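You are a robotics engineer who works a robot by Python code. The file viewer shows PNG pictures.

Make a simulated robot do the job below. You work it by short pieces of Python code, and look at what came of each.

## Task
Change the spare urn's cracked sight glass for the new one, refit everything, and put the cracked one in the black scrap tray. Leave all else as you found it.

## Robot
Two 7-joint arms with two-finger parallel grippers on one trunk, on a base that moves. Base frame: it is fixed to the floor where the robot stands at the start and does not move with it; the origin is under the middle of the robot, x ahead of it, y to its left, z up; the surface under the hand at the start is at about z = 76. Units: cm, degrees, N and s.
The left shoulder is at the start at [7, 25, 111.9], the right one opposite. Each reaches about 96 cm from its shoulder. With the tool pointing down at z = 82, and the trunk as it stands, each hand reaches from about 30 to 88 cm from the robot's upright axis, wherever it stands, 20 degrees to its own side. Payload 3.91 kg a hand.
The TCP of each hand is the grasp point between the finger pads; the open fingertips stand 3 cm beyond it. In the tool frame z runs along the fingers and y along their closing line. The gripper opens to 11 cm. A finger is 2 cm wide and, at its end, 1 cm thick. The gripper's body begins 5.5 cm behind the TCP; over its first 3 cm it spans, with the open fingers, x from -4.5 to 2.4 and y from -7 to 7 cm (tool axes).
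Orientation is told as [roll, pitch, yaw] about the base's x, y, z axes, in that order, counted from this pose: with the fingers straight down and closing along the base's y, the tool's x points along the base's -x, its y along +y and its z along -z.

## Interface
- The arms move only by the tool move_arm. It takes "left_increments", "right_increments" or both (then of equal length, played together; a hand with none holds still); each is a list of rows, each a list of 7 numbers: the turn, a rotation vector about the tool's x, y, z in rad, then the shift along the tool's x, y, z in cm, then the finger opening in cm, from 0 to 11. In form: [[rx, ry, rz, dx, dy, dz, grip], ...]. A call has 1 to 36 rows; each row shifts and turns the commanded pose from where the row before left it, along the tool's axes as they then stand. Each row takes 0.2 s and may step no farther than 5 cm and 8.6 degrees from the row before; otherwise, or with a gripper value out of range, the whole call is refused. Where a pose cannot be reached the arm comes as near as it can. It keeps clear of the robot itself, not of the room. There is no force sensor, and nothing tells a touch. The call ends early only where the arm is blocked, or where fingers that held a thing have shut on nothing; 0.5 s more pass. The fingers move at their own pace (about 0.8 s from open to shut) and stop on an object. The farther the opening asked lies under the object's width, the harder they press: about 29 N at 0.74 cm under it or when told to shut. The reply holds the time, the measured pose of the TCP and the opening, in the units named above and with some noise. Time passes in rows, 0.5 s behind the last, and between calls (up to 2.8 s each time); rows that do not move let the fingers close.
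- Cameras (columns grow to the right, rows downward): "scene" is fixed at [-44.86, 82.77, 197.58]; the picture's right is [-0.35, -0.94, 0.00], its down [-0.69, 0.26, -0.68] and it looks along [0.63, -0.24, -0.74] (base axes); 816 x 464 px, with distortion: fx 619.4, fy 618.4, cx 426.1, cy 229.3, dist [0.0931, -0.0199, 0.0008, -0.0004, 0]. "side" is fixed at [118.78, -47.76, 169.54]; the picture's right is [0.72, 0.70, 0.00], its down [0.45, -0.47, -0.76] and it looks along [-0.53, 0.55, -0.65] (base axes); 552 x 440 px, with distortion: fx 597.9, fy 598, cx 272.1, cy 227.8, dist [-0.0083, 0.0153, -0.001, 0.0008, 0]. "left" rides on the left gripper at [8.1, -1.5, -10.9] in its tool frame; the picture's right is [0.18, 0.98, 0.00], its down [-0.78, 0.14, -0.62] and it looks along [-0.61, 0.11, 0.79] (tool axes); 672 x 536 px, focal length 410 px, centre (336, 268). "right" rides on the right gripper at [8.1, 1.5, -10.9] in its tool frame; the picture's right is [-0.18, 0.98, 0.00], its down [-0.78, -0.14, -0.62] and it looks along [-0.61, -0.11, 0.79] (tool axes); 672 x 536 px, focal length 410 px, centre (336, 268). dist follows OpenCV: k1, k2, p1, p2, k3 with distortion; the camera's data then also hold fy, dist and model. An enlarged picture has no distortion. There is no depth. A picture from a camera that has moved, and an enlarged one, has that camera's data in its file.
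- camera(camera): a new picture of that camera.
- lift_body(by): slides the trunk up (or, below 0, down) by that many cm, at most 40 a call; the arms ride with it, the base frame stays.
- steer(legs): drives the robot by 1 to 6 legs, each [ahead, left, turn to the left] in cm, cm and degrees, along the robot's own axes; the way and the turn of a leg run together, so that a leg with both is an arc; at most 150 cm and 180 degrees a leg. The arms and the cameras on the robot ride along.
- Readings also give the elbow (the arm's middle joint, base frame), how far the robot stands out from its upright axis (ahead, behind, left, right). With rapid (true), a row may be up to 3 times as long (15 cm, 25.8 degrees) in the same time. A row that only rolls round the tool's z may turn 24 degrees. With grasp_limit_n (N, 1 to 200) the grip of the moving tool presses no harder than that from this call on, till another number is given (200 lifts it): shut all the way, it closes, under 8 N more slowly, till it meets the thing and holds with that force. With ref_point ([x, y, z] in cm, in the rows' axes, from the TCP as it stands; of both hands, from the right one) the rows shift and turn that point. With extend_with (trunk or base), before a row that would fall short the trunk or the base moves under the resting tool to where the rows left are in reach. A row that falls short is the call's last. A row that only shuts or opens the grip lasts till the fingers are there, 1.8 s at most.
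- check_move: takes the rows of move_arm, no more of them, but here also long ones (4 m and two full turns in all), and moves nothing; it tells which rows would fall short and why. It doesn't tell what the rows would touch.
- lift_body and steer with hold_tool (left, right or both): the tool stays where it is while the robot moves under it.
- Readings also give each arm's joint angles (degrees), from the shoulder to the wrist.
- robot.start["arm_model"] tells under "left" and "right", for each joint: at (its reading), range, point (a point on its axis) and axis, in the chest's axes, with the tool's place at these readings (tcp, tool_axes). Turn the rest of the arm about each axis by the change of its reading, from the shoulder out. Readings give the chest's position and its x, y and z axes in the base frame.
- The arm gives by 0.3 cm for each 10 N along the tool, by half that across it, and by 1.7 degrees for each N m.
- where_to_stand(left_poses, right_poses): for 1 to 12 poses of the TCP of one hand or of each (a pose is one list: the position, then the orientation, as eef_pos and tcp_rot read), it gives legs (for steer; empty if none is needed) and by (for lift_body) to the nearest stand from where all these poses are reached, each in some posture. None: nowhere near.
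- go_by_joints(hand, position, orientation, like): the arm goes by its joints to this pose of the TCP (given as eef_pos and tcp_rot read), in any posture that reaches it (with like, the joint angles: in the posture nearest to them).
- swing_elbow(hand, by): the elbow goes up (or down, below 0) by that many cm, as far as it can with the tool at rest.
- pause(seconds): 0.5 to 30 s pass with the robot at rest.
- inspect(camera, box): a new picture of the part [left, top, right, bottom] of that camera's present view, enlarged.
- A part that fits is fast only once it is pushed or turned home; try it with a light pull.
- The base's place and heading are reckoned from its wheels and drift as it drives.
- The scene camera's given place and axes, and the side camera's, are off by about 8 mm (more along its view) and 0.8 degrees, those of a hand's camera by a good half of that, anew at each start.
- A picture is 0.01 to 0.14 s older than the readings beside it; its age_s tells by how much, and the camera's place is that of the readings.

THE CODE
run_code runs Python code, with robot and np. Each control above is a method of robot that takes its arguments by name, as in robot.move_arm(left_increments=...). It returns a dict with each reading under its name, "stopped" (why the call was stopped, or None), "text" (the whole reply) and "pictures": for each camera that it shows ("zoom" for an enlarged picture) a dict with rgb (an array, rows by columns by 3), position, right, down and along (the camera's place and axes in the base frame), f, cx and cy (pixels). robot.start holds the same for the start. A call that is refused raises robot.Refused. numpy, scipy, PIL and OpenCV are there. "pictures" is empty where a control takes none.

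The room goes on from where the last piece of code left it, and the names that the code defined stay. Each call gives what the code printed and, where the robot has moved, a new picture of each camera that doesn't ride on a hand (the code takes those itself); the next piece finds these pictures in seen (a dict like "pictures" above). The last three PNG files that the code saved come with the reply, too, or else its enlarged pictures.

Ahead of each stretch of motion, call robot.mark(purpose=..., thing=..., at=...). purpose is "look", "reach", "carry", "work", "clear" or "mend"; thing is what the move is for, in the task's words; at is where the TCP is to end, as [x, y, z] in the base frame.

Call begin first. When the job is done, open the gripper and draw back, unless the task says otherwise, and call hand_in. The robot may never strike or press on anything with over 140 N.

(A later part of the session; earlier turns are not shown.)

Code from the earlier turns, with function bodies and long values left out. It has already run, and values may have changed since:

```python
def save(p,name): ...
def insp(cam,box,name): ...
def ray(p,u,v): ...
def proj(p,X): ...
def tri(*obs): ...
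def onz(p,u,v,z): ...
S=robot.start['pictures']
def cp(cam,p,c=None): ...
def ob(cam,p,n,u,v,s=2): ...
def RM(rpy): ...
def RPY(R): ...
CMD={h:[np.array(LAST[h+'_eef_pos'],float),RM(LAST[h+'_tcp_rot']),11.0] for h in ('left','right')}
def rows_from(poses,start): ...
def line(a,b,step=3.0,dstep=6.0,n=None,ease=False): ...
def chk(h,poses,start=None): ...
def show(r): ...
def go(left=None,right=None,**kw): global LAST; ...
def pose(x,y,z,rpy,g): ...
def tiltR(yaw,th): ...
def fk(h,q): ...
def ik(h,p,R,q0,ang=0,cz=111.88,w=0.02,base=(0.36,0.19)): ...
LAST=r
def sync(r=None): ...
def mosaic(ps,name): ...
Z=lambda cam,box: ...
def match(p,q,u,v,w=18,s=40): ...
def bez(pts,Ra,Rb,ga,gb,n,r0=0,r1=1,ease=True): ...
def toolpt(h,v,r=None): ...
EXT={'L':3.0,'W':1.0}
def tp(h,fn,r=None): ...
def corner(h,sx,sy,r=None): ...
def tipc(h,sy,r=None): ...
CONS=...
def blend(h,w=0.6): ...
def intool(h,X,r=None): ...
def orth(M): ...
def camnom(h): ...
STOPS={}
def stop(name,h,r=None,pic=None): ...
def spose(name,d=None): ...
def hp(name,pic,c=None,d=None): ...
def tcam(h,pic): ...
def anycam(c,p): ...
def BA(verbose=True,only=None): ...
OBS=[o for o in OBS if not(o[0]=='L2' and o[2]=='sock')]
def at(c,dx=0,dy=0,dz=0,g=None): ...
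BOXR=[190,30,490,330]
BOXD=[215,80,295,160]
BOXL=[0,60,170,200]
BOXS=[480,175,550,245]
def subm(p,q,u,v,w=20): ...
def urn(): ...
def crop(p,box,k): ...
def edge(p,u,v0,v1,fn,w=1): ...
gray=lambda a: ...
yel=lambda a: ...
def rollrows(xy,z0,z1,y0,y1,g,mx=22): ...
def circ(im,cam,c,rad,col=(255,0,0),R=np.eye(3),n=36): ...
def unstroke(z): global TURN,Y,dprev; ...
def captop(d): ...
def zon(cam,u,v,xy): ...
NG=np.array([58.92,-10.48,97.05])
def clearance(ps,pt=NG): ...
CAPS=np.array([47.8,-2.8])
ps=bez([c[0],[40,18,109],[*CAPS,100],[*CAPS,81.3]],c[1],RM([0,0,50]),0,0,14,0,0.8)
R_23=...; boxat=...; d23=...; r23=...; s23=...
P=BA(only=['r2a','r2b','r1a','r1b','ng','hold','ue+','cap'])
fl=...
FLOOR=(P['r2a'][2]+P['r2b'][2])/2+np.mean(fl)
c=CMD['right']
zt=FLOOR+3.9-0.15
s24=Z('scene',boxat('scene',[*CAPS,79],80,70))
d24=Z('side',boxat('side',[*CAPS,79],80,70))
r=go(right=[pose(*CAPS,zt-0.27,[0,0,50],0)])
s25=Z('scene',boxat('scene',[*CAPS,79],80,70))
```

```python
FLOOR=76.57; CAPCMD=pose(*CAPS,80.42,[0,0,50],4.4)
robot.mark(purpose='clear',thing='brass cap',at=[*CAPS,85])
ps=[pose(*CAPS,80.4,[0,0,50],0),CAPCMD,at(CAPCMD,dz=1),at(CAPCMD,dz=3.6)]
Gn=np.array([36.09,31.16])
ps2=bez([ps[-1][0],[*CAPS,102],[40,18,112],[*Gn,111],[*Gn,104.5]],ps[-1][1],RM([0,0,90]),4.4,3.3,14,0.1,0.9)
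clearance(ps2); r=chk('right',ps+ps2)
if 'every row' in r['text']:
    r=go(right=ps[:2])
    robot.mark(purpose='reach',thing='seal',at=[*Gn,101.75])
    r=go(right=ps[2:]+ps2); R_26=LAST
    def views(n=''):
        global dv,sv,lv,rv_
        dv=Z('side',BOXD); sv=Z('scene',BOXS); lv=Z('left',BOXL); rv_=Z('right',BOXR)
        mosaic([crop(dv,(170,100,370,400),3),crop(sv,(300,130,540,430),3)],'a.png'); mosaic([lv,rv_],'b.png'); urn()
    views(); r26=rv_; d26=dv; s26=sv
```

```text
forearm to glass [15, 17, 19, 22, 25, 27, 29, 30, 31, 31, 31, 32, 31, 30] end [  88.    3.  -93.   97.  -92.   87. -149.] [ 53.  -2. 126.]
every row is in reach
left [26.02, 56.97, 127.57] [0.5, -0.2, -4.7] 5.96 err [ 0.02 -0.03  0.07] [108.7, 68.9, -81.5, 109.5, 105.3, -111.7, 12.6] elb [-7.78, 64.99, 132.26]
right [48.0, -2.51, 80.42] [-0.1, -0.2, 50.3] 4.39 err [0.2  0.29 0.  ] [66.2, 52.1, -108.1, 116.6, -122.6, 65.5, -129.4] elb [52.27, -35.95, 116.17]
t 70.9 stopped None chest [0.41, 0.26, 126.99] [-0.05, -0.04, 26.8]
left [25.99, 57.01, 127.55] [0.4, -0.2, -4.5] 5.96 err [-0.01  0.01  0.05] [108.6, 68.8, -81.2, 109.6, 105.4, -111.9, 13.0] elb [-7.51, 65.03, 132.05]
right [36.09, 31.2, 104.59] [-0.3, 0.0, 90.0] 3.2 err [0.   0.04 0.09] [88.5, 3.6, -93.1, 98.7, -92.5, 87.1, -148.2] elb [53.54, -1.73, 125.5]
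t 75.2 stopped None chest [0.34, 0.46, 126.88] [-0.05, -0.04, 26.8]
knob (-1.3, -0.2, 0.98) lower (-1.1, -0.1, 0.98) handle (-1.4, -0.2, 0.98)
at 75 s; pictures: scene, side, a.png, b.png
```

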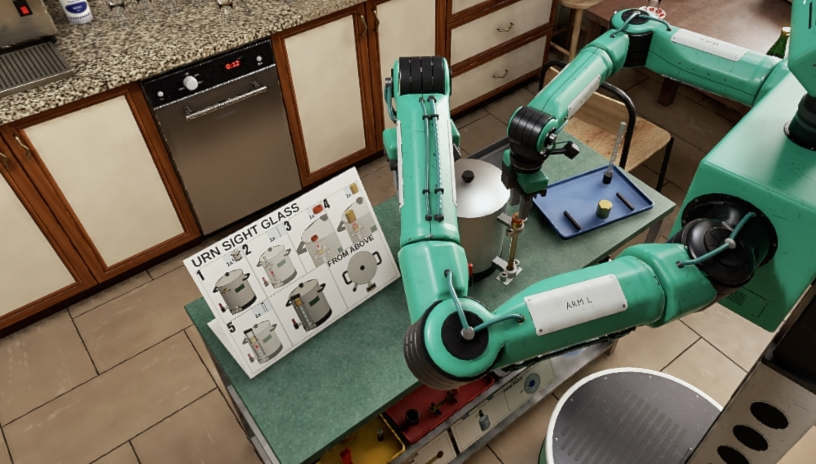

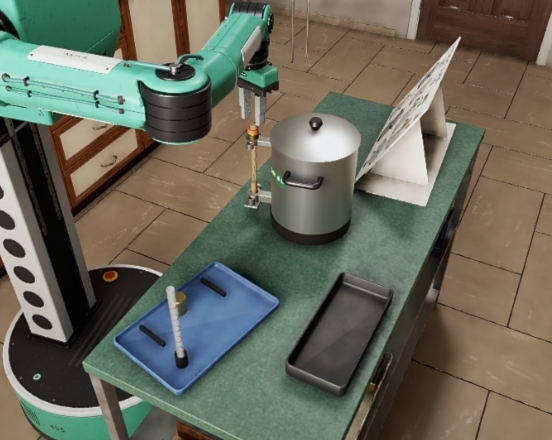

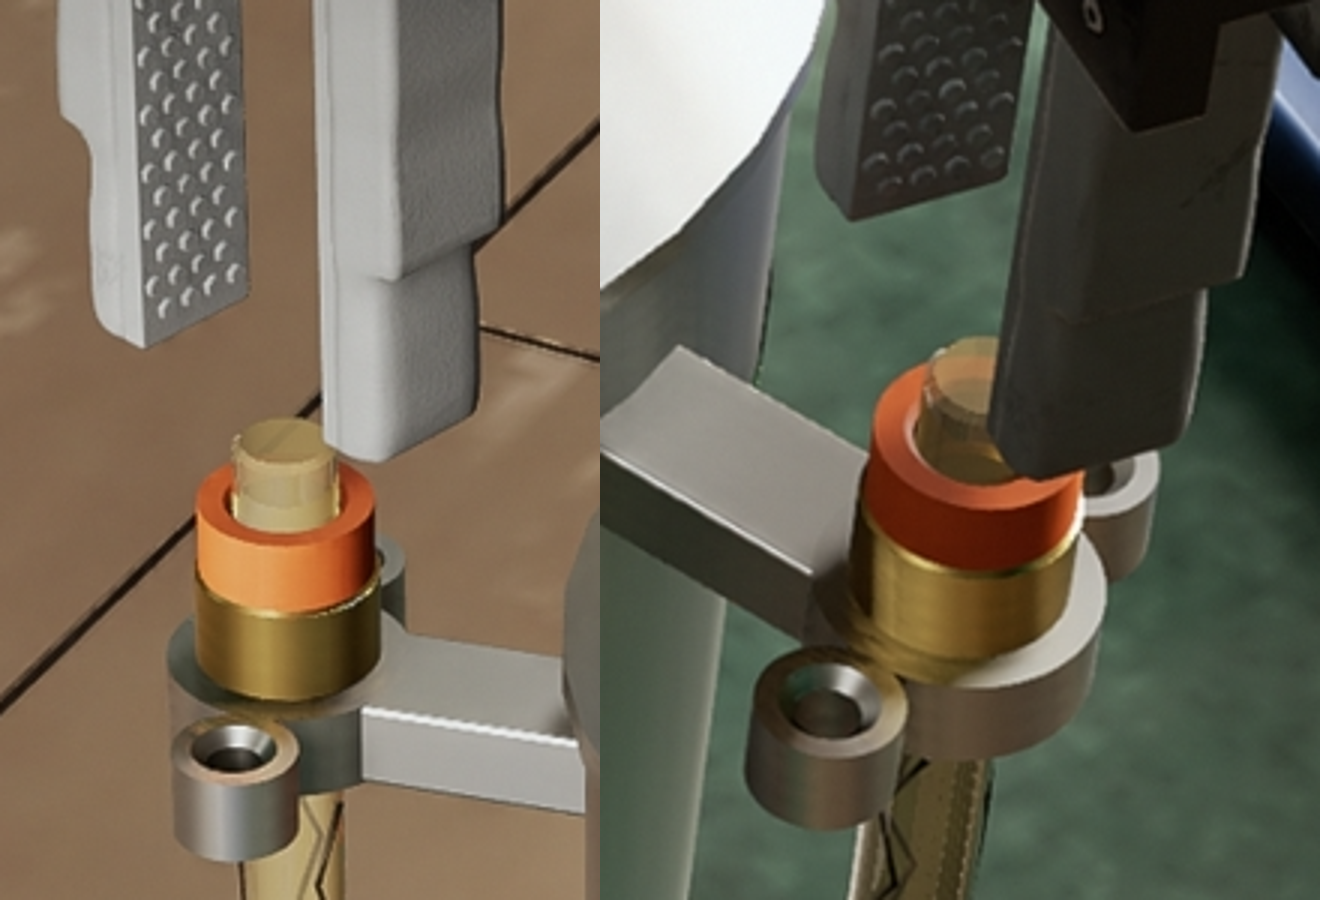

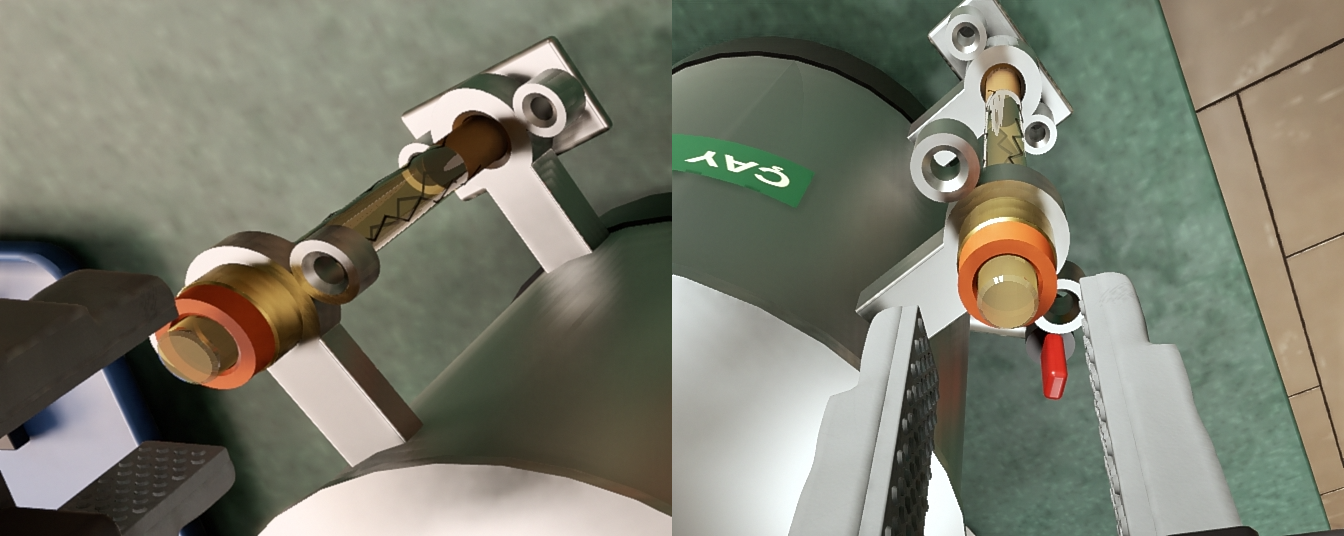

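```python
stop('R26','right',R_26,r26); stop('L26','left',R_26,lv); l26=lv
ob('side',d26,('R26',1,1),217.3,216,1);ob('side',d26,('R26',-1,1),252.4,198.7,1);ob('side',d26,('R26',1,-1),278,246.7,1)
ob('scene',s26,('R26',-1,-1),384,203.4,1);ob('scene',s26,('R26',1,-1),435,188.7,1)
ob('L26',l26,('R26',-1,-1),228,449,2);ob('L26',l26,('R26',1,-1),150,440,2)
ob('R26',r26,('R26',1,-1),920-672,305,1.5);ob('R26',r26,('R26',1,1),1080-672,278,1.5)
ob('side',d26,'seal',264.8,267.7,1);ob('scene',s26,'seal',426.3,324.3,1);ob('L26',l26,'seal',205,342.5);ob('R26',r26,'seal',1007-672,281,1.5)
ob('side',d26,'gtop',264.8,247.3,1);ob('scene',s26,'gtop',429.3,255.3,1);ob('L26',l26,'gtop',185,356.5);ob('R26',r26,'gtop',1007.5-672,299,1.5)
ob('side',d26,'ue-2',170+235/3-.3,100+749/3-.3,1);ob('R26',r26,'ue-2',943-672,167,1.5)
ob('scene',s26,'ue+2',300+230/3-.3,130+702/3-.3,1);ob('L26',l26,'ue+2',324,271.5)
ob('R26',r26,'le-2',967.5-672,36,1.5);ob('R26',r26,'le+2',1037-672,134.5,1.5);ob('L26',l26,'le+2',539,108.5)
dl=Z('side',[215,95,295,215]); ob('side',dl,'le-2',263,380,1.5)
CONS+=[lambda E,P:(P['ue+2']-P['le+2'])[:2]/0.02, lambda E,P:(P['ue-2']-P['le-2'])[:2]/0.02,
       lambda E,P:np.array([P[n+'2'][2]-P[n][2] for n in('ue+','ue-','le+','le-')])/0.02]
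P=BA(only=['seal','gtop','ue+2','ue-2','le+2','le-2','ng'])
print('tip z',spose('R26')[0][2]-EXT['L'], 'axis',(P['ue+2']+P['ue-2'])/2)
```

```text
scene [-0.075 -0.141  1.151  0.029  0.037  0.188] [0.234 0.292 0.412 0.127 0.109 0.121]
side [ 0.003 -0.313  0.562 -0.523 -0.035  0.01 ] [0.261 0.319 0.312 0.145 0.119 0.109]
left [ 0.592  0.042  0.669 -0.216 -0.478  0.426] [0.023 0.121 0.158 0.075 0.075 0.081]
right [-0.235 -0.045  0.447 -0.297  0.573  0.03 ] [0.038 0.122 0.168 0.112 0.142 0.16 ]
{'L': 2.745, 'W': 0.956} [0.197 0.009]
R23 [48.115 -2.722 81.375] [ 0.06  -0.316 50.208] [-0.    -0.001  0.002 -0.001 -0.001  0.001]
R26 [ 36.079  31.2   104.592] [-0.273 -0.079 90.032] [-0.031  0.025  0.042  0.006  0.024  0.043]
L26 [ 25.888  57.057 127.529] [ 0.482 -0.157 -4.696] [-0.069 -0.001 -0.028  0.07   0.065 -0.128]
gtop [ 36.05  31.14 100.67] [0.03 0.03 0.2 ]
le+2 [34.86 33.34 82.17] [0.05 0.04 0.23]
le-2 [37.17 29.03 82.17] [0.04 0.04 0.23]
ng [ 58.91 -10.42  97.08] [0.07 0.07 0.22]
seal [35.61 31.45 99.01] [0.04 0.03 0.2 ]
ue+2 [34.87 33.34 97.48] [0.05 0.04 0.2 ]
ue-2 [37.18 29.03 97.44] [0.04 0.04 0.2 ]
big 64 scene ('R2', 0, -1) 430 174 [ 1.681 -5.6  ]
big 106 R8 ('R8', 1, 1) 330 248 [-8.824  2.698]
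big 117 side ('R26', 1, 1) 217.3 216 [ 2.424 -0.855]
big 118 side ('R26', -1, 1) 252.4 198.7 [ 2.087 -1.518]
big 119 side ('R26', 1, -1) 278 246.7 [-1.261 -2.196]
big 120 scene ('R26', -1, -1) 384 203.4 [0.329 5.135]
big 121 scene ('R26', 1, -1) 435 188.7 [1.551 5.248]
big 122 L26 ('R26', -1, -1) 228 449 [-5.918 -0.464]
big 123 L26 ('R26', 1, -1) 150 440 [-7.764  2.621]
big 125 R26 ('R26', 1, 1) 408 278 [-4.851  0.912]
big 126 side seal 264.8 267.7 [-1.797  8.06 ]
big 127 scene seal 426.3 324.3 [ -3.501 -18.991]
big 128 L26 seal 205 342.5 [ 19.707 -21.396]
big 129 R26 seal 335 281 [18.03  -4.365]
big 131 scene gtop 429.3 255.3 [1.396 3.769]
big 132 L26 gtop 185 356.5 [-2.564  6.722]
big 136 scene ue+2 376.3666666666667 363.7 [0.207 3.191]
big 137 L26 ue+2 324 271.5 [-2.327  5.353]
tip z 101.84658121085793 axis [36.026 31.185 97.457]
at 75 s; pictures: 233_zoom.png
```

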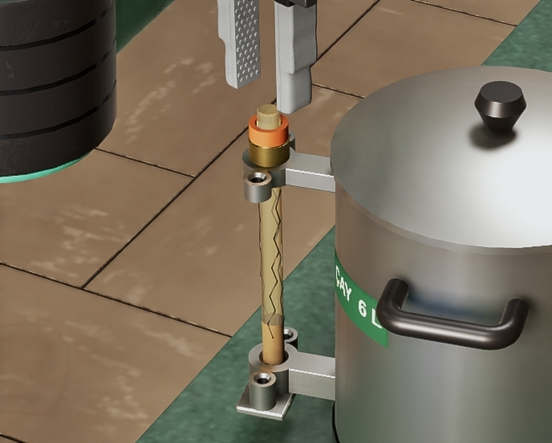

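```python
OBS[127]=('scene',s26,'seal',426.3,274.3,1); STOPS['R26']['g']=3.29
P=BA(only=['seal','gtop','ue+2','ue-2','le+2','le-2','ng'])
print('tip z',spose('R26')[0][2]-EXT['L'], 'axis',(P['ue+2']+P['ue-2'])/2)
```

```text
scene [ 0.101  0.08   0.372  0.067 -0.073  0.095] [0.236 0.294 0.414 0.127 0.109 0.122]
side [-0.066 -0.175  0.481 -0.46   0.002  0.045] [0.261 0.319 0.312 0.145 0.119 0.109]
left [ 0.591  0.048  0.649 -0.205 -0.447  0.311] [0.023 0.121 0.159 0.075 0.075 0.081]
right [-0.244 -0.035  0.458 -0.302  0.468  0.104] [0.038 0.123 0.168 0.112 0.142 0.16 ]
{'L': 2.739, 'W': 0.957} [0.197 0.009]
R23 [48.11  -2.728 81.374] [ 0.06  -0.315 50.206] [-0.006 -0.007  0.001 -0.002  0.    -0.001]
R26 [ 36.138  31.181 104.587] [-0.296 -0.068 90.003] [ 0.028  0.006  0.038 -0.005  0.001  0.014]
L26 [ 25.929  57.027 127.567] [ 0.386 -0.215 -4.634] [-0.028 -0.031  0.01  -0.031  0.015 -0.067]
gtop [ 36.1   31.12 100.67] [0.03 0.03 0.2 ]
le+2 [34.93 33.28 82.19] [0.05 0.04 0.23]
le-2 [37.25 29.01 82.18] [0.04 0.04 0.23]
ng [ 58.92 -10.46  97.09] [0.07 0.07 0.22]
seal [36.1  31.12 99.76] [0.04 0.03 0.2 ]
ue+2 [34.93 33.29 97.43] [0.05 0.04 0.21]
ue-2 [37.25 29.02 97.43] [0.04 0.04 0.2 ]
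big 66 scene ('L2', 0, -1) 282 98 [-1.284 -8.061]
big 123 L26 ('R26', 1, -1) 150 440 [-3.605 -0.648]
tip z 101.84748564968247 axis [36.089 31.151 97.43 ]
at 75 s; pictures: none, as the robot has not moved
```

```python
c=CMD['right']; SEALG=at(c,-0.04,-0.06,-2.85,3.0)
r=go(right=line(c,SEALG,n=3,ease=True)); R_27=LAST
views(); d27=dv; r27=rv_
print(subm(d26,dv,222,240,14) , match(d26,dv,225,200,14,80))
```

```text
left [25.98, 57.0, 127.55] [0.4, -0.2, -4.5] 5.96 err [-0.02  0.    0.05] [108.6, 68.8, -81.2, 109.6, 105.4, -111.9, 13.0] elb [-7.51, 65.03, 132.05]
right [36.08, 31.11, 101.79] [-0.2, 0.1, 90.0] 2.92 err [0.03 0.01 0.14] [86.4, 3.5, -95.1, 98.2, -94.7, 85.3, -148.3] elb [53.48, -1.86, 124.34]
t 76.3 stopped None chest [0.34, 0.46, 126.88] [-0.05, -0.04, 26.8]
knob (-1.3, -0.2, 0.98) lower (-1.1, -0.1, 0.98) handle (-1.4, -0.2, 0.98)
(19.3, 22.1, 0.38) (np.int64(0), np.int64(-29), 0.89)
at 76 s; pictures: scene, side, a.png, b.png
```

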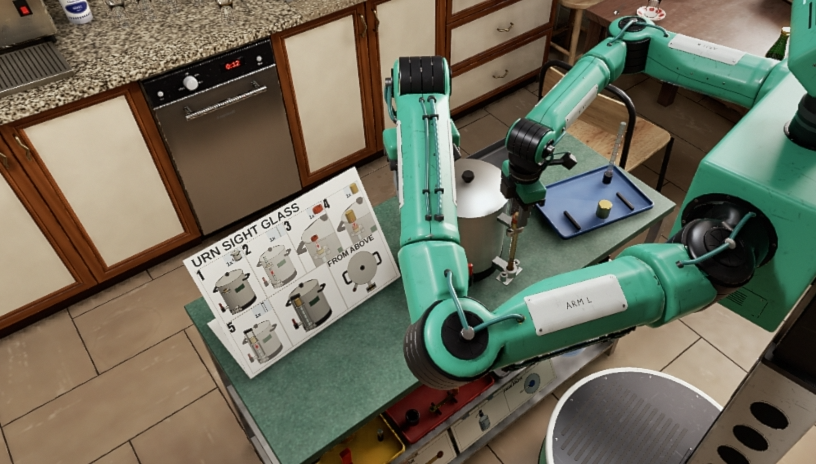

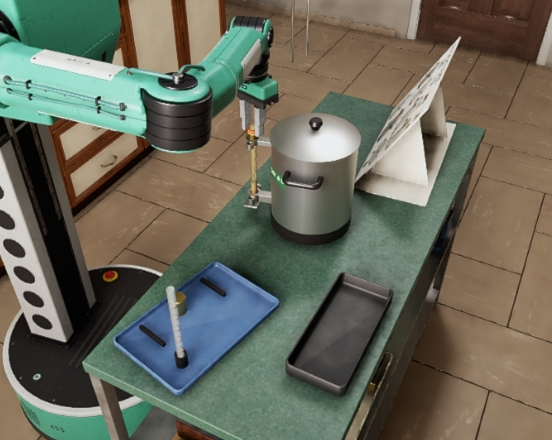

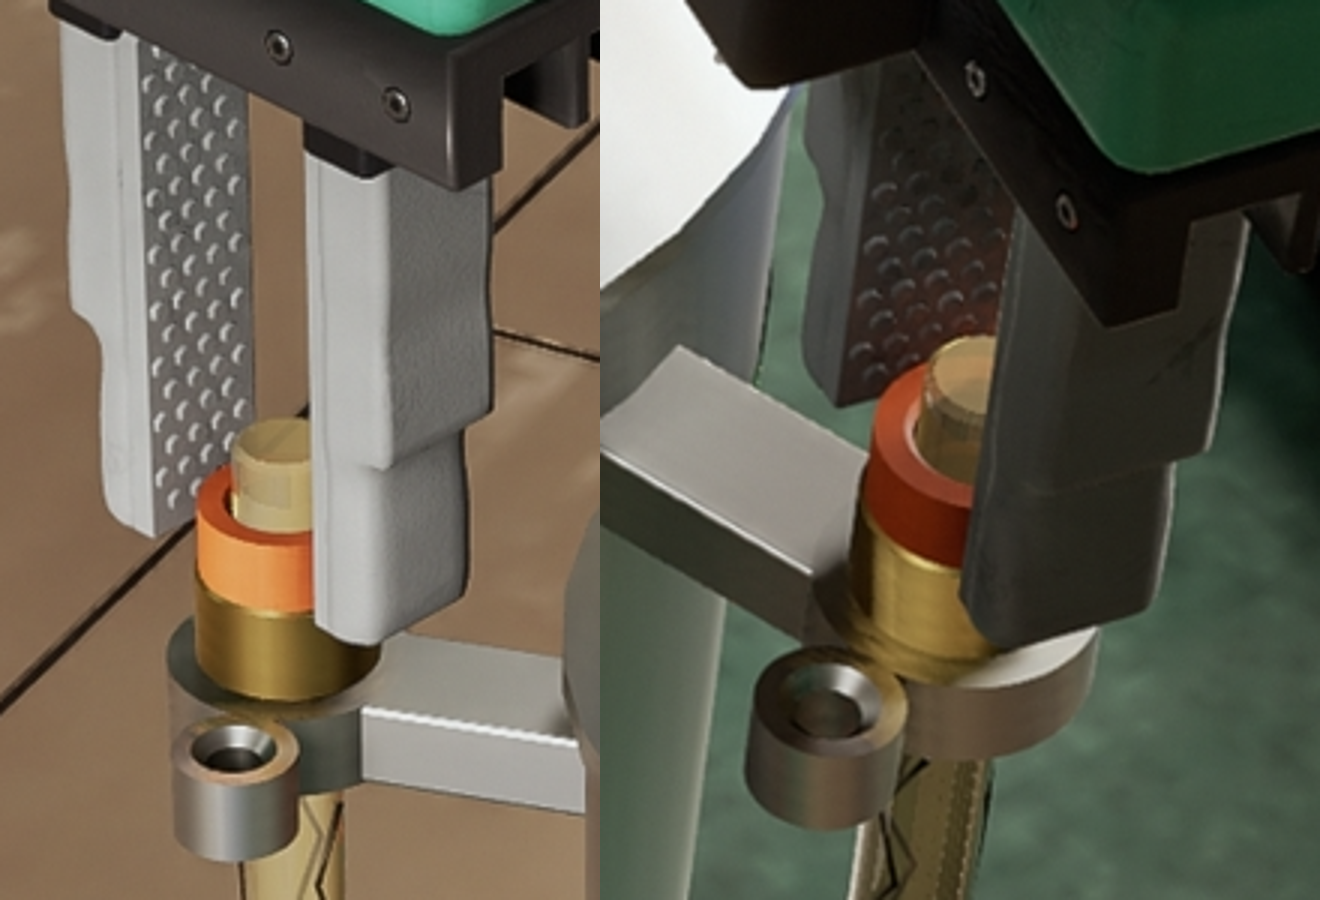

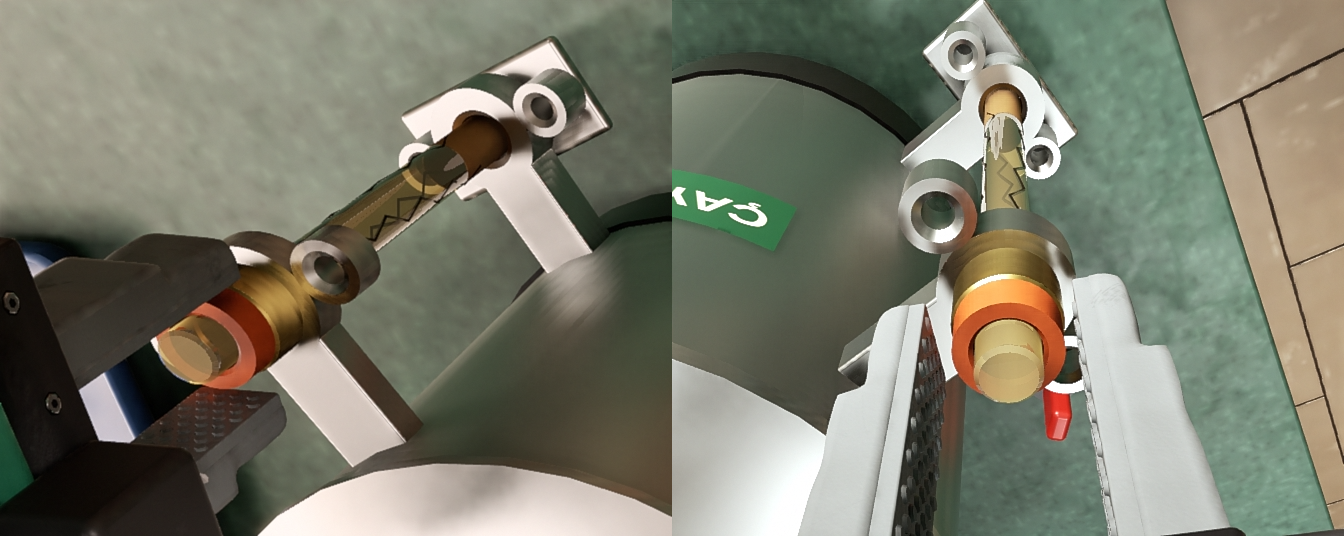

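```python
r=go(right=[at(SEALG,g=0)],grasp_limit_n=12); r28=Z('right',BOXR)
robot.mark(purpose='work',thing='seal',at=list(SEALG[0]+[0,0,3]))
r=go(right=[at(SEALG,dz=z,g=0) for z in (.3,.9,1.7,2.5,3.0)]); R_29=LAST
views(); r29=rv_; d29=dv; s29=sv
```

```text
left [25.99, 57.0, 127.55] [0.4, -0.2, -4.5] 5.96 err [-0.01  0.    0.05] [108.6, 68.8, -81.2, 109.6, 105.4, -111.9, 13.0] elb [-7.51, 65.03, 132.05]
right [36.05, 31.1, 101.8] [-0.3, -0.2, 89.9] 2.21 err [-0.    0.    0.15] [86.4, 3.6, -95.1, 98.5, -95.0, 85.2, -148.1] elb [53.29, -1.6, 124.03]
t 77.0 stopped None chest [0.34, 0.46, 126.88] [-0.05, -0.04, 26.8]
left [25.99, 57.01, 127.55] [0.4, -0.2, -4.5] 5.96 err [-0.01  0.01  0.05] [108.6, 68.8, -81.2, 109.6, 105.4, -111.9, 13.0] elb [-7.51, 65.03, 132.05]
right [36.0, 31.03, 104.7] [-0.3, -0.2, 89.9] 2.21 err [-0.05 -0.07  0.05] [88.6, 3.7, -92.9, 98.9, -92.4, 87.1, -148.0] elb [53.34, -1.74, 125.69]
t 78.4 stopped None chest [0.34, 0.46, 126.88] [-0.05, -0.04, 26.8]
knob (-1.3, -0.2, 0.98) lower (-1.1, -0.1, 0.98) handle (-1.4, -0.2, 0.98)
at 78 s; pictures: scene, side, a.png, b.png
```

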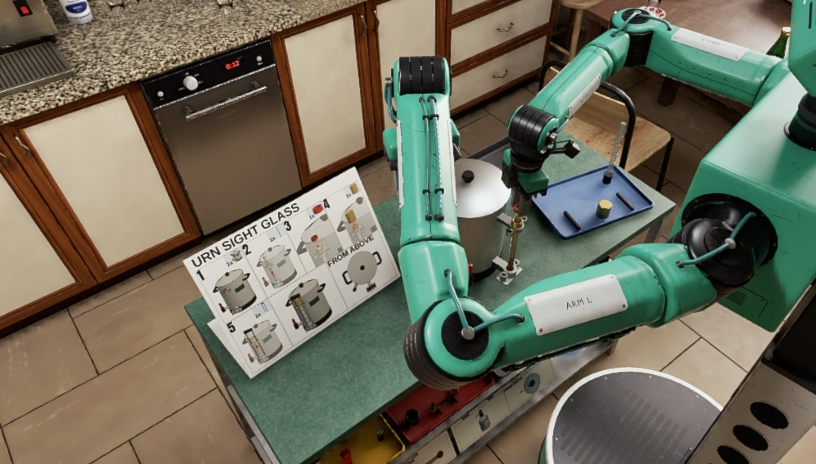

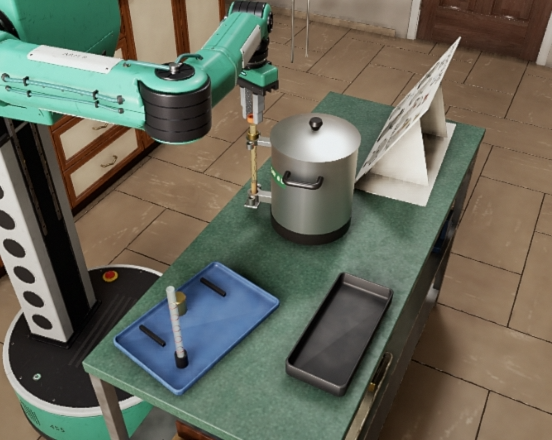

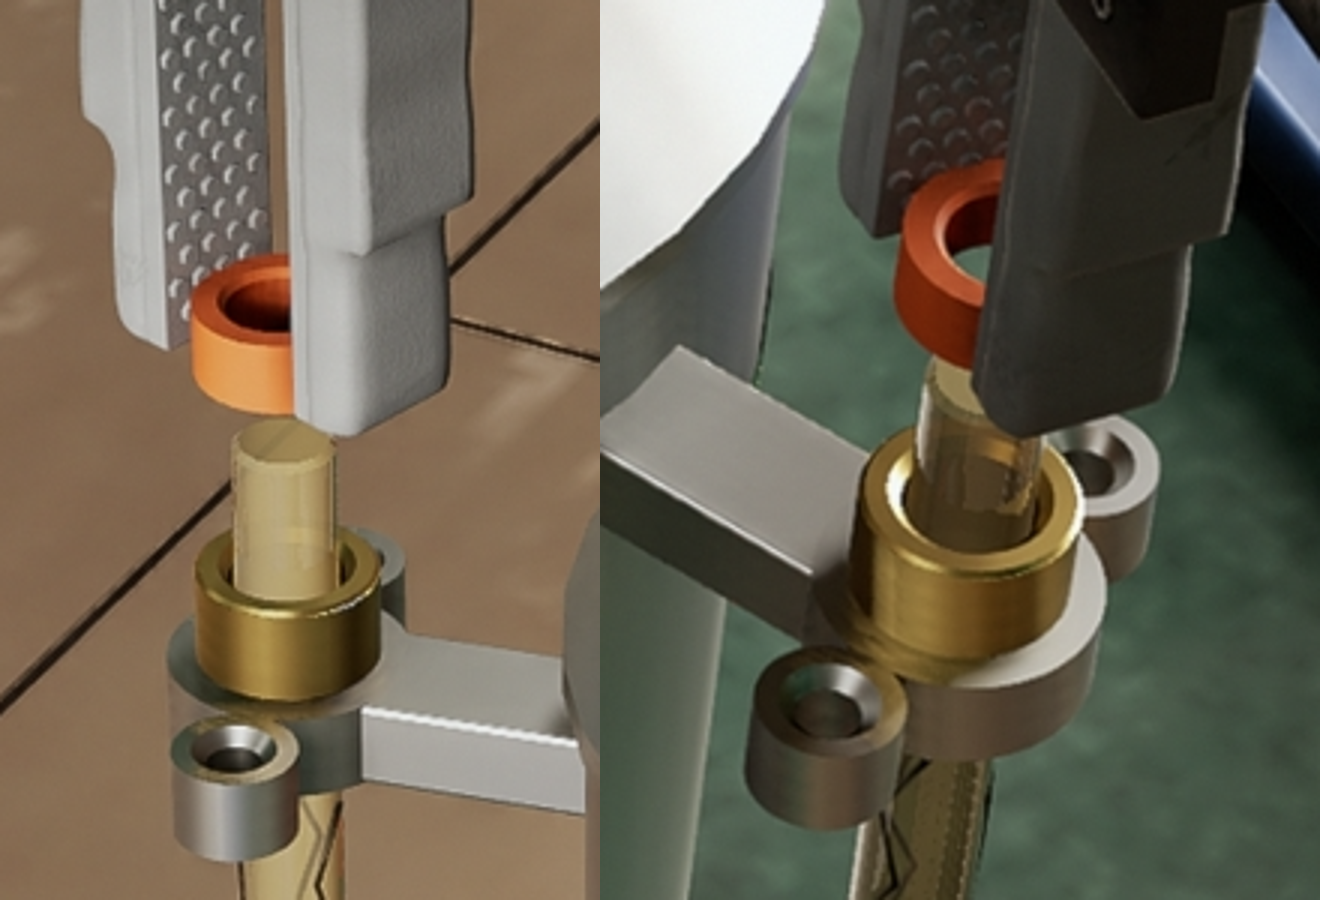

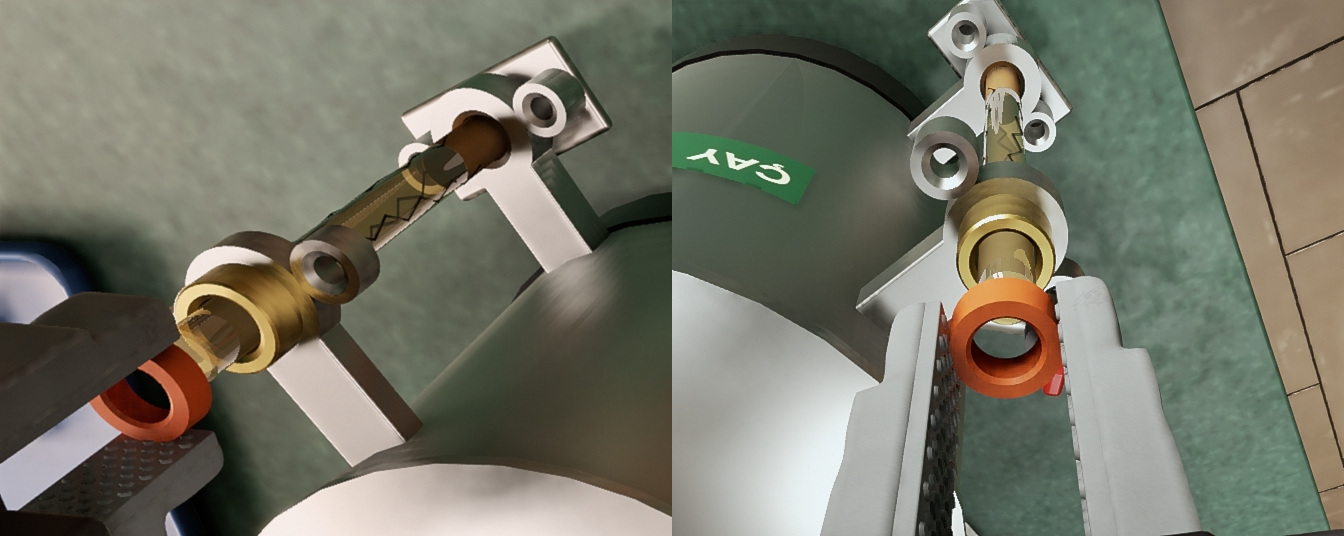

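```python
SEALS=np.array([51.9,2.2]); c=CMD['right']
ps=bez([c[0],c[0]+[0,-3,5],[42,15,108],[*SEALS,98],[*SEALS,80.5]],c[1],RM([0,0,50]),0,0,14,0,0.8)+[pose(*SEALS,z,[0,0,50],0) for z in (79.9,79.6,79.42)]
clearance(ps); r=chk('right',ps)
if 'every row' in r['text']:
    robot.mark(purpose='carry',thing='seal',at=[*SEALS,79.5])
    r=go(right=ps); R_30=LAST
    r30=insp('right',BOXR,'b.png')
    s30=Z('scene',boxat('scene',[*SEALS,79],80,70)); d30=Z('side',boxat('side',[*SEALS,79],80,70)); mosaic([crop(s30,(280,130,520,370),2),crop(d30,(160,130,400,370),2)],'a.png')
```

```text
forearm to glass [31, 31, 30, 30, 29, 28, 26, 24, 21, 19, 16, 13, 11, 10, 10, 9, 9] end [  67.   45. -106.  106. -117.   65. -133.] [ 54. -31. 115.]
every row is in reach
left [26.0, 56.96, 127.57] [0.4, -0.2, -4.5] 5.96 err [ 0.   -0.04  0.07] [108.5, 68.9, -81.2, 109.5, 105.3, -111.8, 12.7] elb [-7.51, 65.03, 132.05]
right [52.07, 2.28, 79.48] [0.1, -0.4, 50.2] 2.21 err [0.17 0.08 0.06] [67.4, 45.2, -106.2, 106.7, -117.2, 64.8, -133.6] elb [53.81, -31.35, 114.91]
t 82.4 stopped None chest [0.3, 0.24, 126.83] [-0.05, -0.04, 26.8]
at 82 s; pictures: scene, side, b.png, a.png
```

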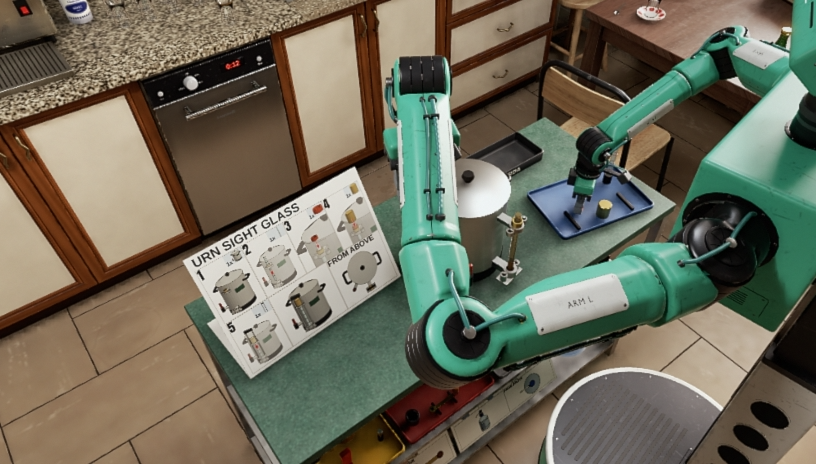

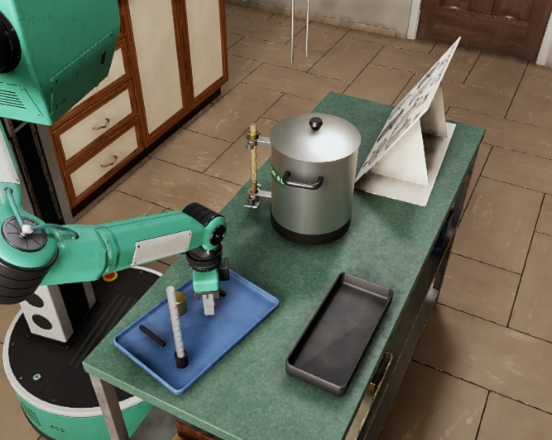

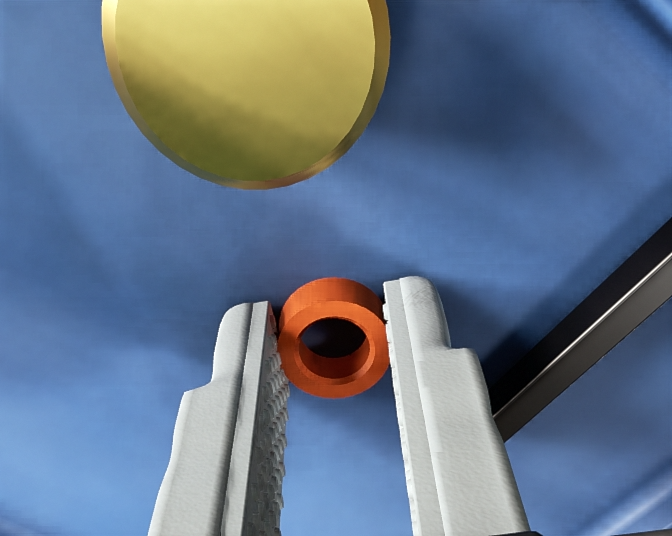

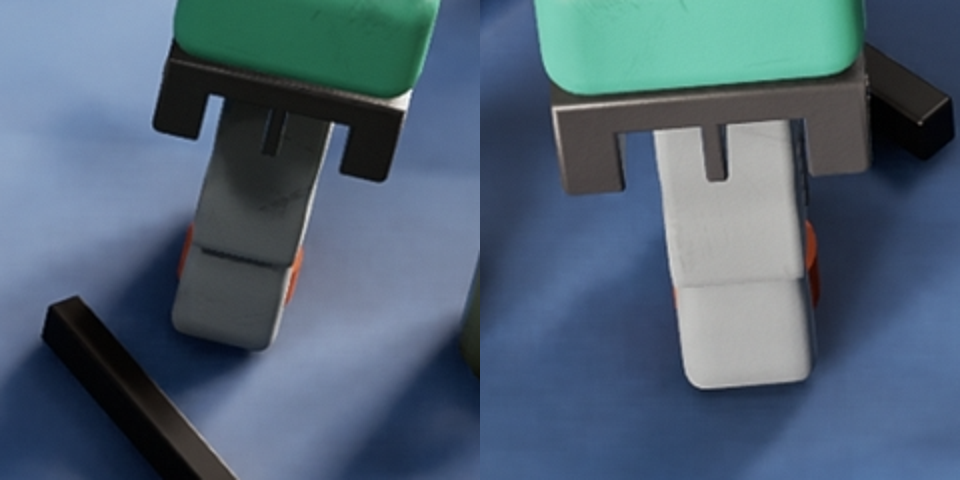

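```python
L=EXT['L']; GT=np.array([36.09,31.12]); TH=50
def sim(ps,q=None):
    q=np.array(LAST['right_joint angles']) if q is None else q
    for p,R,g in ps:
        q,e,el=ik('right',p,R,q,26.7,126.9); w=p-R[:,2]*19
        T=np.linspace(0,1,30)[:,None]; seg=np.r_[el*(1-T)+w*T,w*(1-T)+p*T]
        d=seg-NG; d[:,2]=np.maximum(d[:,2],0); print(p.round(1),q.round(),round(e,2),'elb',el.round(),'d',round(float(np.linalg.norm(d,axis=1).min()),1))
    return q
def glassgrip(yaw,th,Tu=0.35,g=2.6):
    R=tiltR(yaw,th); u=np.array([np.cos(np.radians(yaw)),np.sin(np.radians(yaw)),0])
    T=np.array([*GT,99.05+0.96*np.sin(np.radians(th))])+u*Tu
    return [T-R[:,2]*L,R,g]
SEALCMD=pose(*SEALS,79.45,[0,0,50],3.2)
for yaw in (70,90):
    GG=glassgrip(yaw,TH); pre=[GG[0]-GG[1][:,2]*2.5+[0,0,1],GG[1],2.6]
    ps=[at(SEALCMD,dz=.8),at(SEALCMD,dz=3)]
    ps+=bez([ps[-1][0],[*SEALS,100],[38,18,112],pre[0]],ps[-1][1],pre[1],3.2,2.6,14,0.2,0.95)
    print(yaw); q=sim(ps[1::2]+[GG,at(GG,dz=10),at(GG,dz=20.5)]); chk('right',ps+[GG,at(GG,dz=10),at(GG,dz=20.5)])
for k in ('bk1','bk2','bk3','bk4'): print(k,P[k])
```

```text
70
[51.9  2.2 82.4] [  70.   46. -105.  109. -115.   68. -133.] 0.0 elb [ 54. -32. 116.] d 11.1
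[51.6  2.5 86.9] [  73.   47. -104.  114. -112.   72. -132.] 0.0 elb [ 55. -32. 118.] d 14.3
[50.2  4.2 92.9] [  78.   48. -101.  120. -109.   75. -129.] 0.0 elb [ 55. -32. 121.] d 17.0
[47.4  7.6 99. ] [  81.   47.  -97.  129. -114.   74. -124.] 0.0 elb [ 55. -32. 122.] d 21.5
[ 43.6  12.7 103.8] [  82.   42.  -93.  134. -122.   73. -117.] 0.0 elb [ 56. -28. 122.] d 26.7
[ 39.5  18.5 106.4] [  81.   33.  -92.  136. -134.   74. -110.] 0.0 elb [ 57. -22. 121.] d 25.6
[ 36.4  24.  106.1] [  77.   24.  -94.  133. -148.   74. -107.] 0.0 elb [ 57. -16. 119.] d 22.3
[ 34.8  27.7 104.2] [  74.   19.  -96.  129. -156.   73. -106.] 0.0 elb [ 56. -13. 116.] d 19.7
[ 35.5  29.5 101.5] [  72.   18.  -97.  124. -158.   70. -106.] 0.0 elb [ 55. -12. 115.] d 18.4
[ 35.5  29.5 111.5] [  81.   17.  -89.  128. -144.   76. -108.] 0.0 elb [ 56. -11. 121.] d 24.4
[ 35.5  29.5 122. ] [  91.   16.  -78.  127. -128.   80. -111.] 0.0 elb [ 57. -10. 128.] d 31.2
every row is in reach
90
[51.9  2.2 82.4] [  70.   46. -105.  109. -115.   68. -133.] 0.0 elb [ 54. -32. 116.] d 11.1
[51.6  2.5 86.8] [  73.   47. -104.  114. -112.   71. -132.] 0.0 elb [ 55. -32. 118.] d 14.2
[50.3  4.1 92.7] [  78.   48. -101.  120. -109.   75. -131.] 0.0 elb [ 55. -32. 121.] d 16.8
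[47.6  7.5 98.8] [  81.   49.  -97.  128. -111.   71. -132.] 0.0 elb [ 55. -33. 122.] d 21.2
[ 43.9  12.4 103.7] [  82.   45.  -93.  133. -116.   66. -132.] 0.0 elb [ 56. -30. 123.] d 26.6
[ 40.1  18.2 106.3] [  80.   39.  -91.  134. -125.   61. -131.] 0.0 elb [ 57. -26. 122.] d 26.1
[ 37.3  23.8 106.2] [  76.   32.  -91.  131. -136.   56. -132.] 0.0 elb [ 57. -21. 119.] d 23.0
[ 36.1  27.5 104.2] [  73.   27.  -92.  126. -142.   53. -133.] 0.0 elb [ 56. -18. 116.] d 20.3
[ 36.1  29.4 101.5] [  71.   24.  -93.  122. -145.   51. -133.] 0.0 elb [ 56. -17. 114.] d 18.4
[ 36.1  29.4 111.5] [  81.   24.  -87.  125. -131.   56. -133.] 0.0 elb [ 57. -16. 121.] d 24.6
[ 36.1  29.4 122. ] [  91.   23.  -79.  124. -116.   61. -135.] 0.0 elb [ 57. -15. 128.] d 31.3
every row is in reach
bk1 [74.165  1.713 79.543]
bk2 [84.808  4.986 79.509]
bk3 [77.496 29.652 79.689]
bk4 [66.943 26.584 79.686]
at 82 s; pictures: scene, side
```

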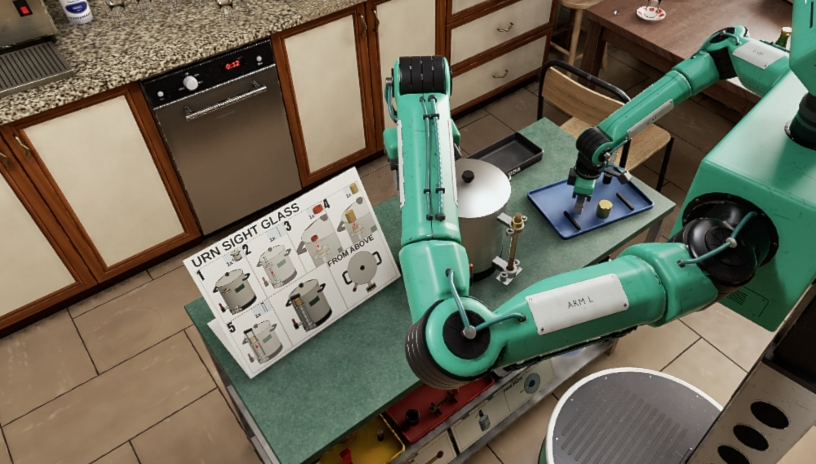

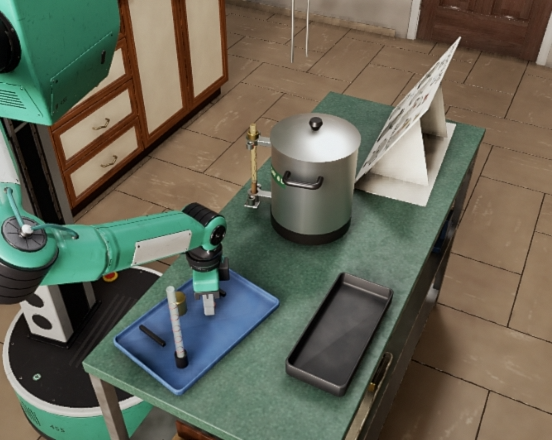

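```python
BK=(P['bk1']+P['bk2']+P['bk3']+P['bk4'])/4; w=(P['bk3']+P['bk4']-P['bk1']-P['bk2']); w[2]=0; w/=np.linalg.norm(w); WB=w; print(BK,w)
GG=glassgrip(90,TH); GLEN=20.5
top_t=GG[1].T@(np.array([*GT,100.67])-GG[0]); dir_t=GG[1].T@np.array([0,0,-1.])
def layR(slope):
    a=np.radians(TH+slope); z=np.cos(a)*WB-np.sin(a)*np.array([0,0,1]); x=np.sin(a)*WB+np.cos(a)*np.array([0,0,1]); return np.array([x,np.cross(z,x),z]).T
def laypose(ztop,slope,g=0):
    R=layR(slope); top=np.array([BK[0],BK[1],ztop])-WB*(GLEN/2-1.0)+np.array([.959,.283,0])*0.8; return [top-R@top_t,R,g]
up=at(GG,dz=20.8,g=0); e=laypose(83,5)
ps=bez([up[0],up[0]+[4,-10,2],[70,10,118],e[0]+[0,0,14],e[0]],up[1],e[1],0,0,30,0.1,0.95)+[laypose(77.6,1)]
q=sim(ps[1::2]+[ps[-1]],q)
print([tuple((p+R@(top_t+dir_t*GLEN)).round().astype(int).tolist()) for p,R,g in ps])
print(max(np.degrees(np.linalg.norm(r_[:3])) for r_ in rows_from(ps,up)))
```

```text
[75.853 15.734 79.607] [-0.282  0.96   0.   ]
[ 37.5  27.1 122.6] [  91.   27.  -77.  126. -113.   60. -138.] 0.0 elb [ 58. -18. 128.] d 32.0
[ 40.   24.6 122.5] [  90.   33.  -77.  127. -110.   59. -142.] 0.0 elb [ 58. -22. 128.] d 32.6
[ 43.4  22.1 122. ] [  89.   38.  -76.  127. -106.   59. -139.] 0.0 elb [ 57. -26. 127.] d 32.7
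[ 47.4  19.8 120.9] [  87.   43.  -75.  125. -103.   59. -133.] 0.0 elb [ 56. -29. 126.] d 32.7
[ 51.8  17.5 119.4] [  85.   48.  -74.  122. -100.   59. -127.] 0.0 elb [ 56. -32. 125.] d 32.2
[ 56.4  15.4 117.3] [  83.   51.  -74.  117.  -96.   59. -120.] 0.0 elb [ 55. -34. 124.] d 31.3
[ 61.   13.4 114.6] [  81.   52.  -75.  111.  -92.   60. -114.] 0.0 elb [ 54. -35. 123.] d 29.6
[ 65.4  11.6 111.4] [  78.   52.  -75.  103.  -89.   60. -108.] 0.0 elb [ 54. -35. 122.] d 27.0
[ 69.5  10.1 107.7] [  76.   52.  -76.   95.  -85.   61. -101.] 0.0 elb [ 54. -35. 121.] d 25.2
[ 72.9   8.8 103.6] [ 74.  50. -77.  86. -81.  61. -95.] 0.0 elb [ 54. -34. 120.] d 23.8
[75.6  7.8 99.3] [ 71.  47. -77.  77. -78.  62. -89.] 0.0 elb [ 55. -32. 118.] d 21.7
[77.6  7.1 95.1] [ 69.  44. -78.  68. -74.  63. -84.] 0.0 elb [ 55. -30. 116.] d 19.5
[78.7  6.6 91. ] [ 66.  41. -78.  60. -71.  63. -80.] 0.0 elb [ 55. -28. 115.] d 17.3
[79.3  6.4 87.6] [ 64.  38. -77.  53. -69.  63. -77.] 0.0 elb [ 55. -26. 113.] d 15.3
[79.4  6.4 84.8] [ 62.  36. -77.  49. -68.  63. -81.] 0.0 elb [ 54. -25. 112.] d 13.5
[79.5  6.3 79.4] [ 58.  30. -73.  37. -64.  63. -92.] 0.0 elb [ 53. -22. 109.] d 9.6
[(37, 30, 101), (38, 29, 101), (39, 28, 101), (40, 26, 101), (41, 25, 101), (41, 24, 101), (41, 22, 100), (42, 21, 100), (43, 21, 100), (43, 20, 100), (44, 20, 100), (45, 19, 100), (46, 19, 99), (48, 20, 99), (49, 20, 99), (51, 20, 98), (53, 21, 98), (55, 22, 97), (57, 22, 96), (59, 23, 96), (61, 24, 94), (63, 24, 93), (66, 25, 92), (68, 25, 90), (69, 26, 89), (71, 26, 87), (73, 27, 85), (73, 27, 84), (73, 27, 82), (73, 27, 81), (73, 27, 77)]
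8.22617949212543
at 82 s; pictures: none, as the robot has not moved
```

```python
robot.mark(purpose='clear',thing='seal',at=[*SEALS,83])
r=go(right=[SEALCMD]); r31=Z('right',BOXR); R_31=LAST
pre=[GG[0]-GG[1][:,2]*2.2+[0,0,.8],GG[1],2.6]
ps=[at(SEALCMD,dz=.8),at(SEALCMD,dz=3)]
ps+=bez([ps[-1][0],[*SEALS,100],[38,18,112],pre[0]],ps[-1][1],pre[1],3.2,2.6,14,0.2,0.95)
robot.mark(purpose='reach',thing='cracked sight glass',at=list(GG[0]))
r=go(right=ps); R_32=LAST
views(); r32=rv_; d32=dv; s32=sv; l32=lv
tt=insp('scene',[545,165,645,240],'c.png')
```

```text
left [26.01, 56.96, 127.56] [0.4, -0.2, -4.5] 5.96 err [ 0.01 -0.04  0.06] [108.5, 68.9, -81.2, 109.5, 105.3, -111.8, 12.8] elb [-7.51, 65.03, 132.05]
right [52.11, 2.27, 79.52] [0.1, -0.3, 50.3] 3.23 err [0.21 0.07 0.07] [67.4, 45.2, -106.1, 106.7, -117.0, 64.9, -133.8] elb [53.66, -31.36, 115.1]
t 83.0 stopped None chest [0.31, 0.25, 126.82] [-0.05, -0.04, 26.8]
left [25.99, 57.02, 127.54] [0.4, -0.2, -4.6] 5.96 err [-0.01  0.02  0.04] [108.5, 68.9, -81.2, 109.6, 105.3, -111.7, 12.8] elb [-7.51, 65.03, 132.05]
right [36.09, 27.59, 103.76] [-0.5, -49.7, 90.6] 2.63 err [ 0.  -0.1 -0. ] [73.4, 26.9, -92.6, 126.1, -142.6, 52.3, -132.4] elb [56.04, -18.12, 116.44]
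t 86.7 stopped None chest [0.35, 0.39, 126.96] [-0.05, -0.04, 26.8]
knob (-1.3, -0.2, 0.98) lower (-1.1, -0.1, 0.98) handle (-1.4, -0.3, 0.99)
at 87 s; pictures: scene, side, a.png, b.png, c.png
```

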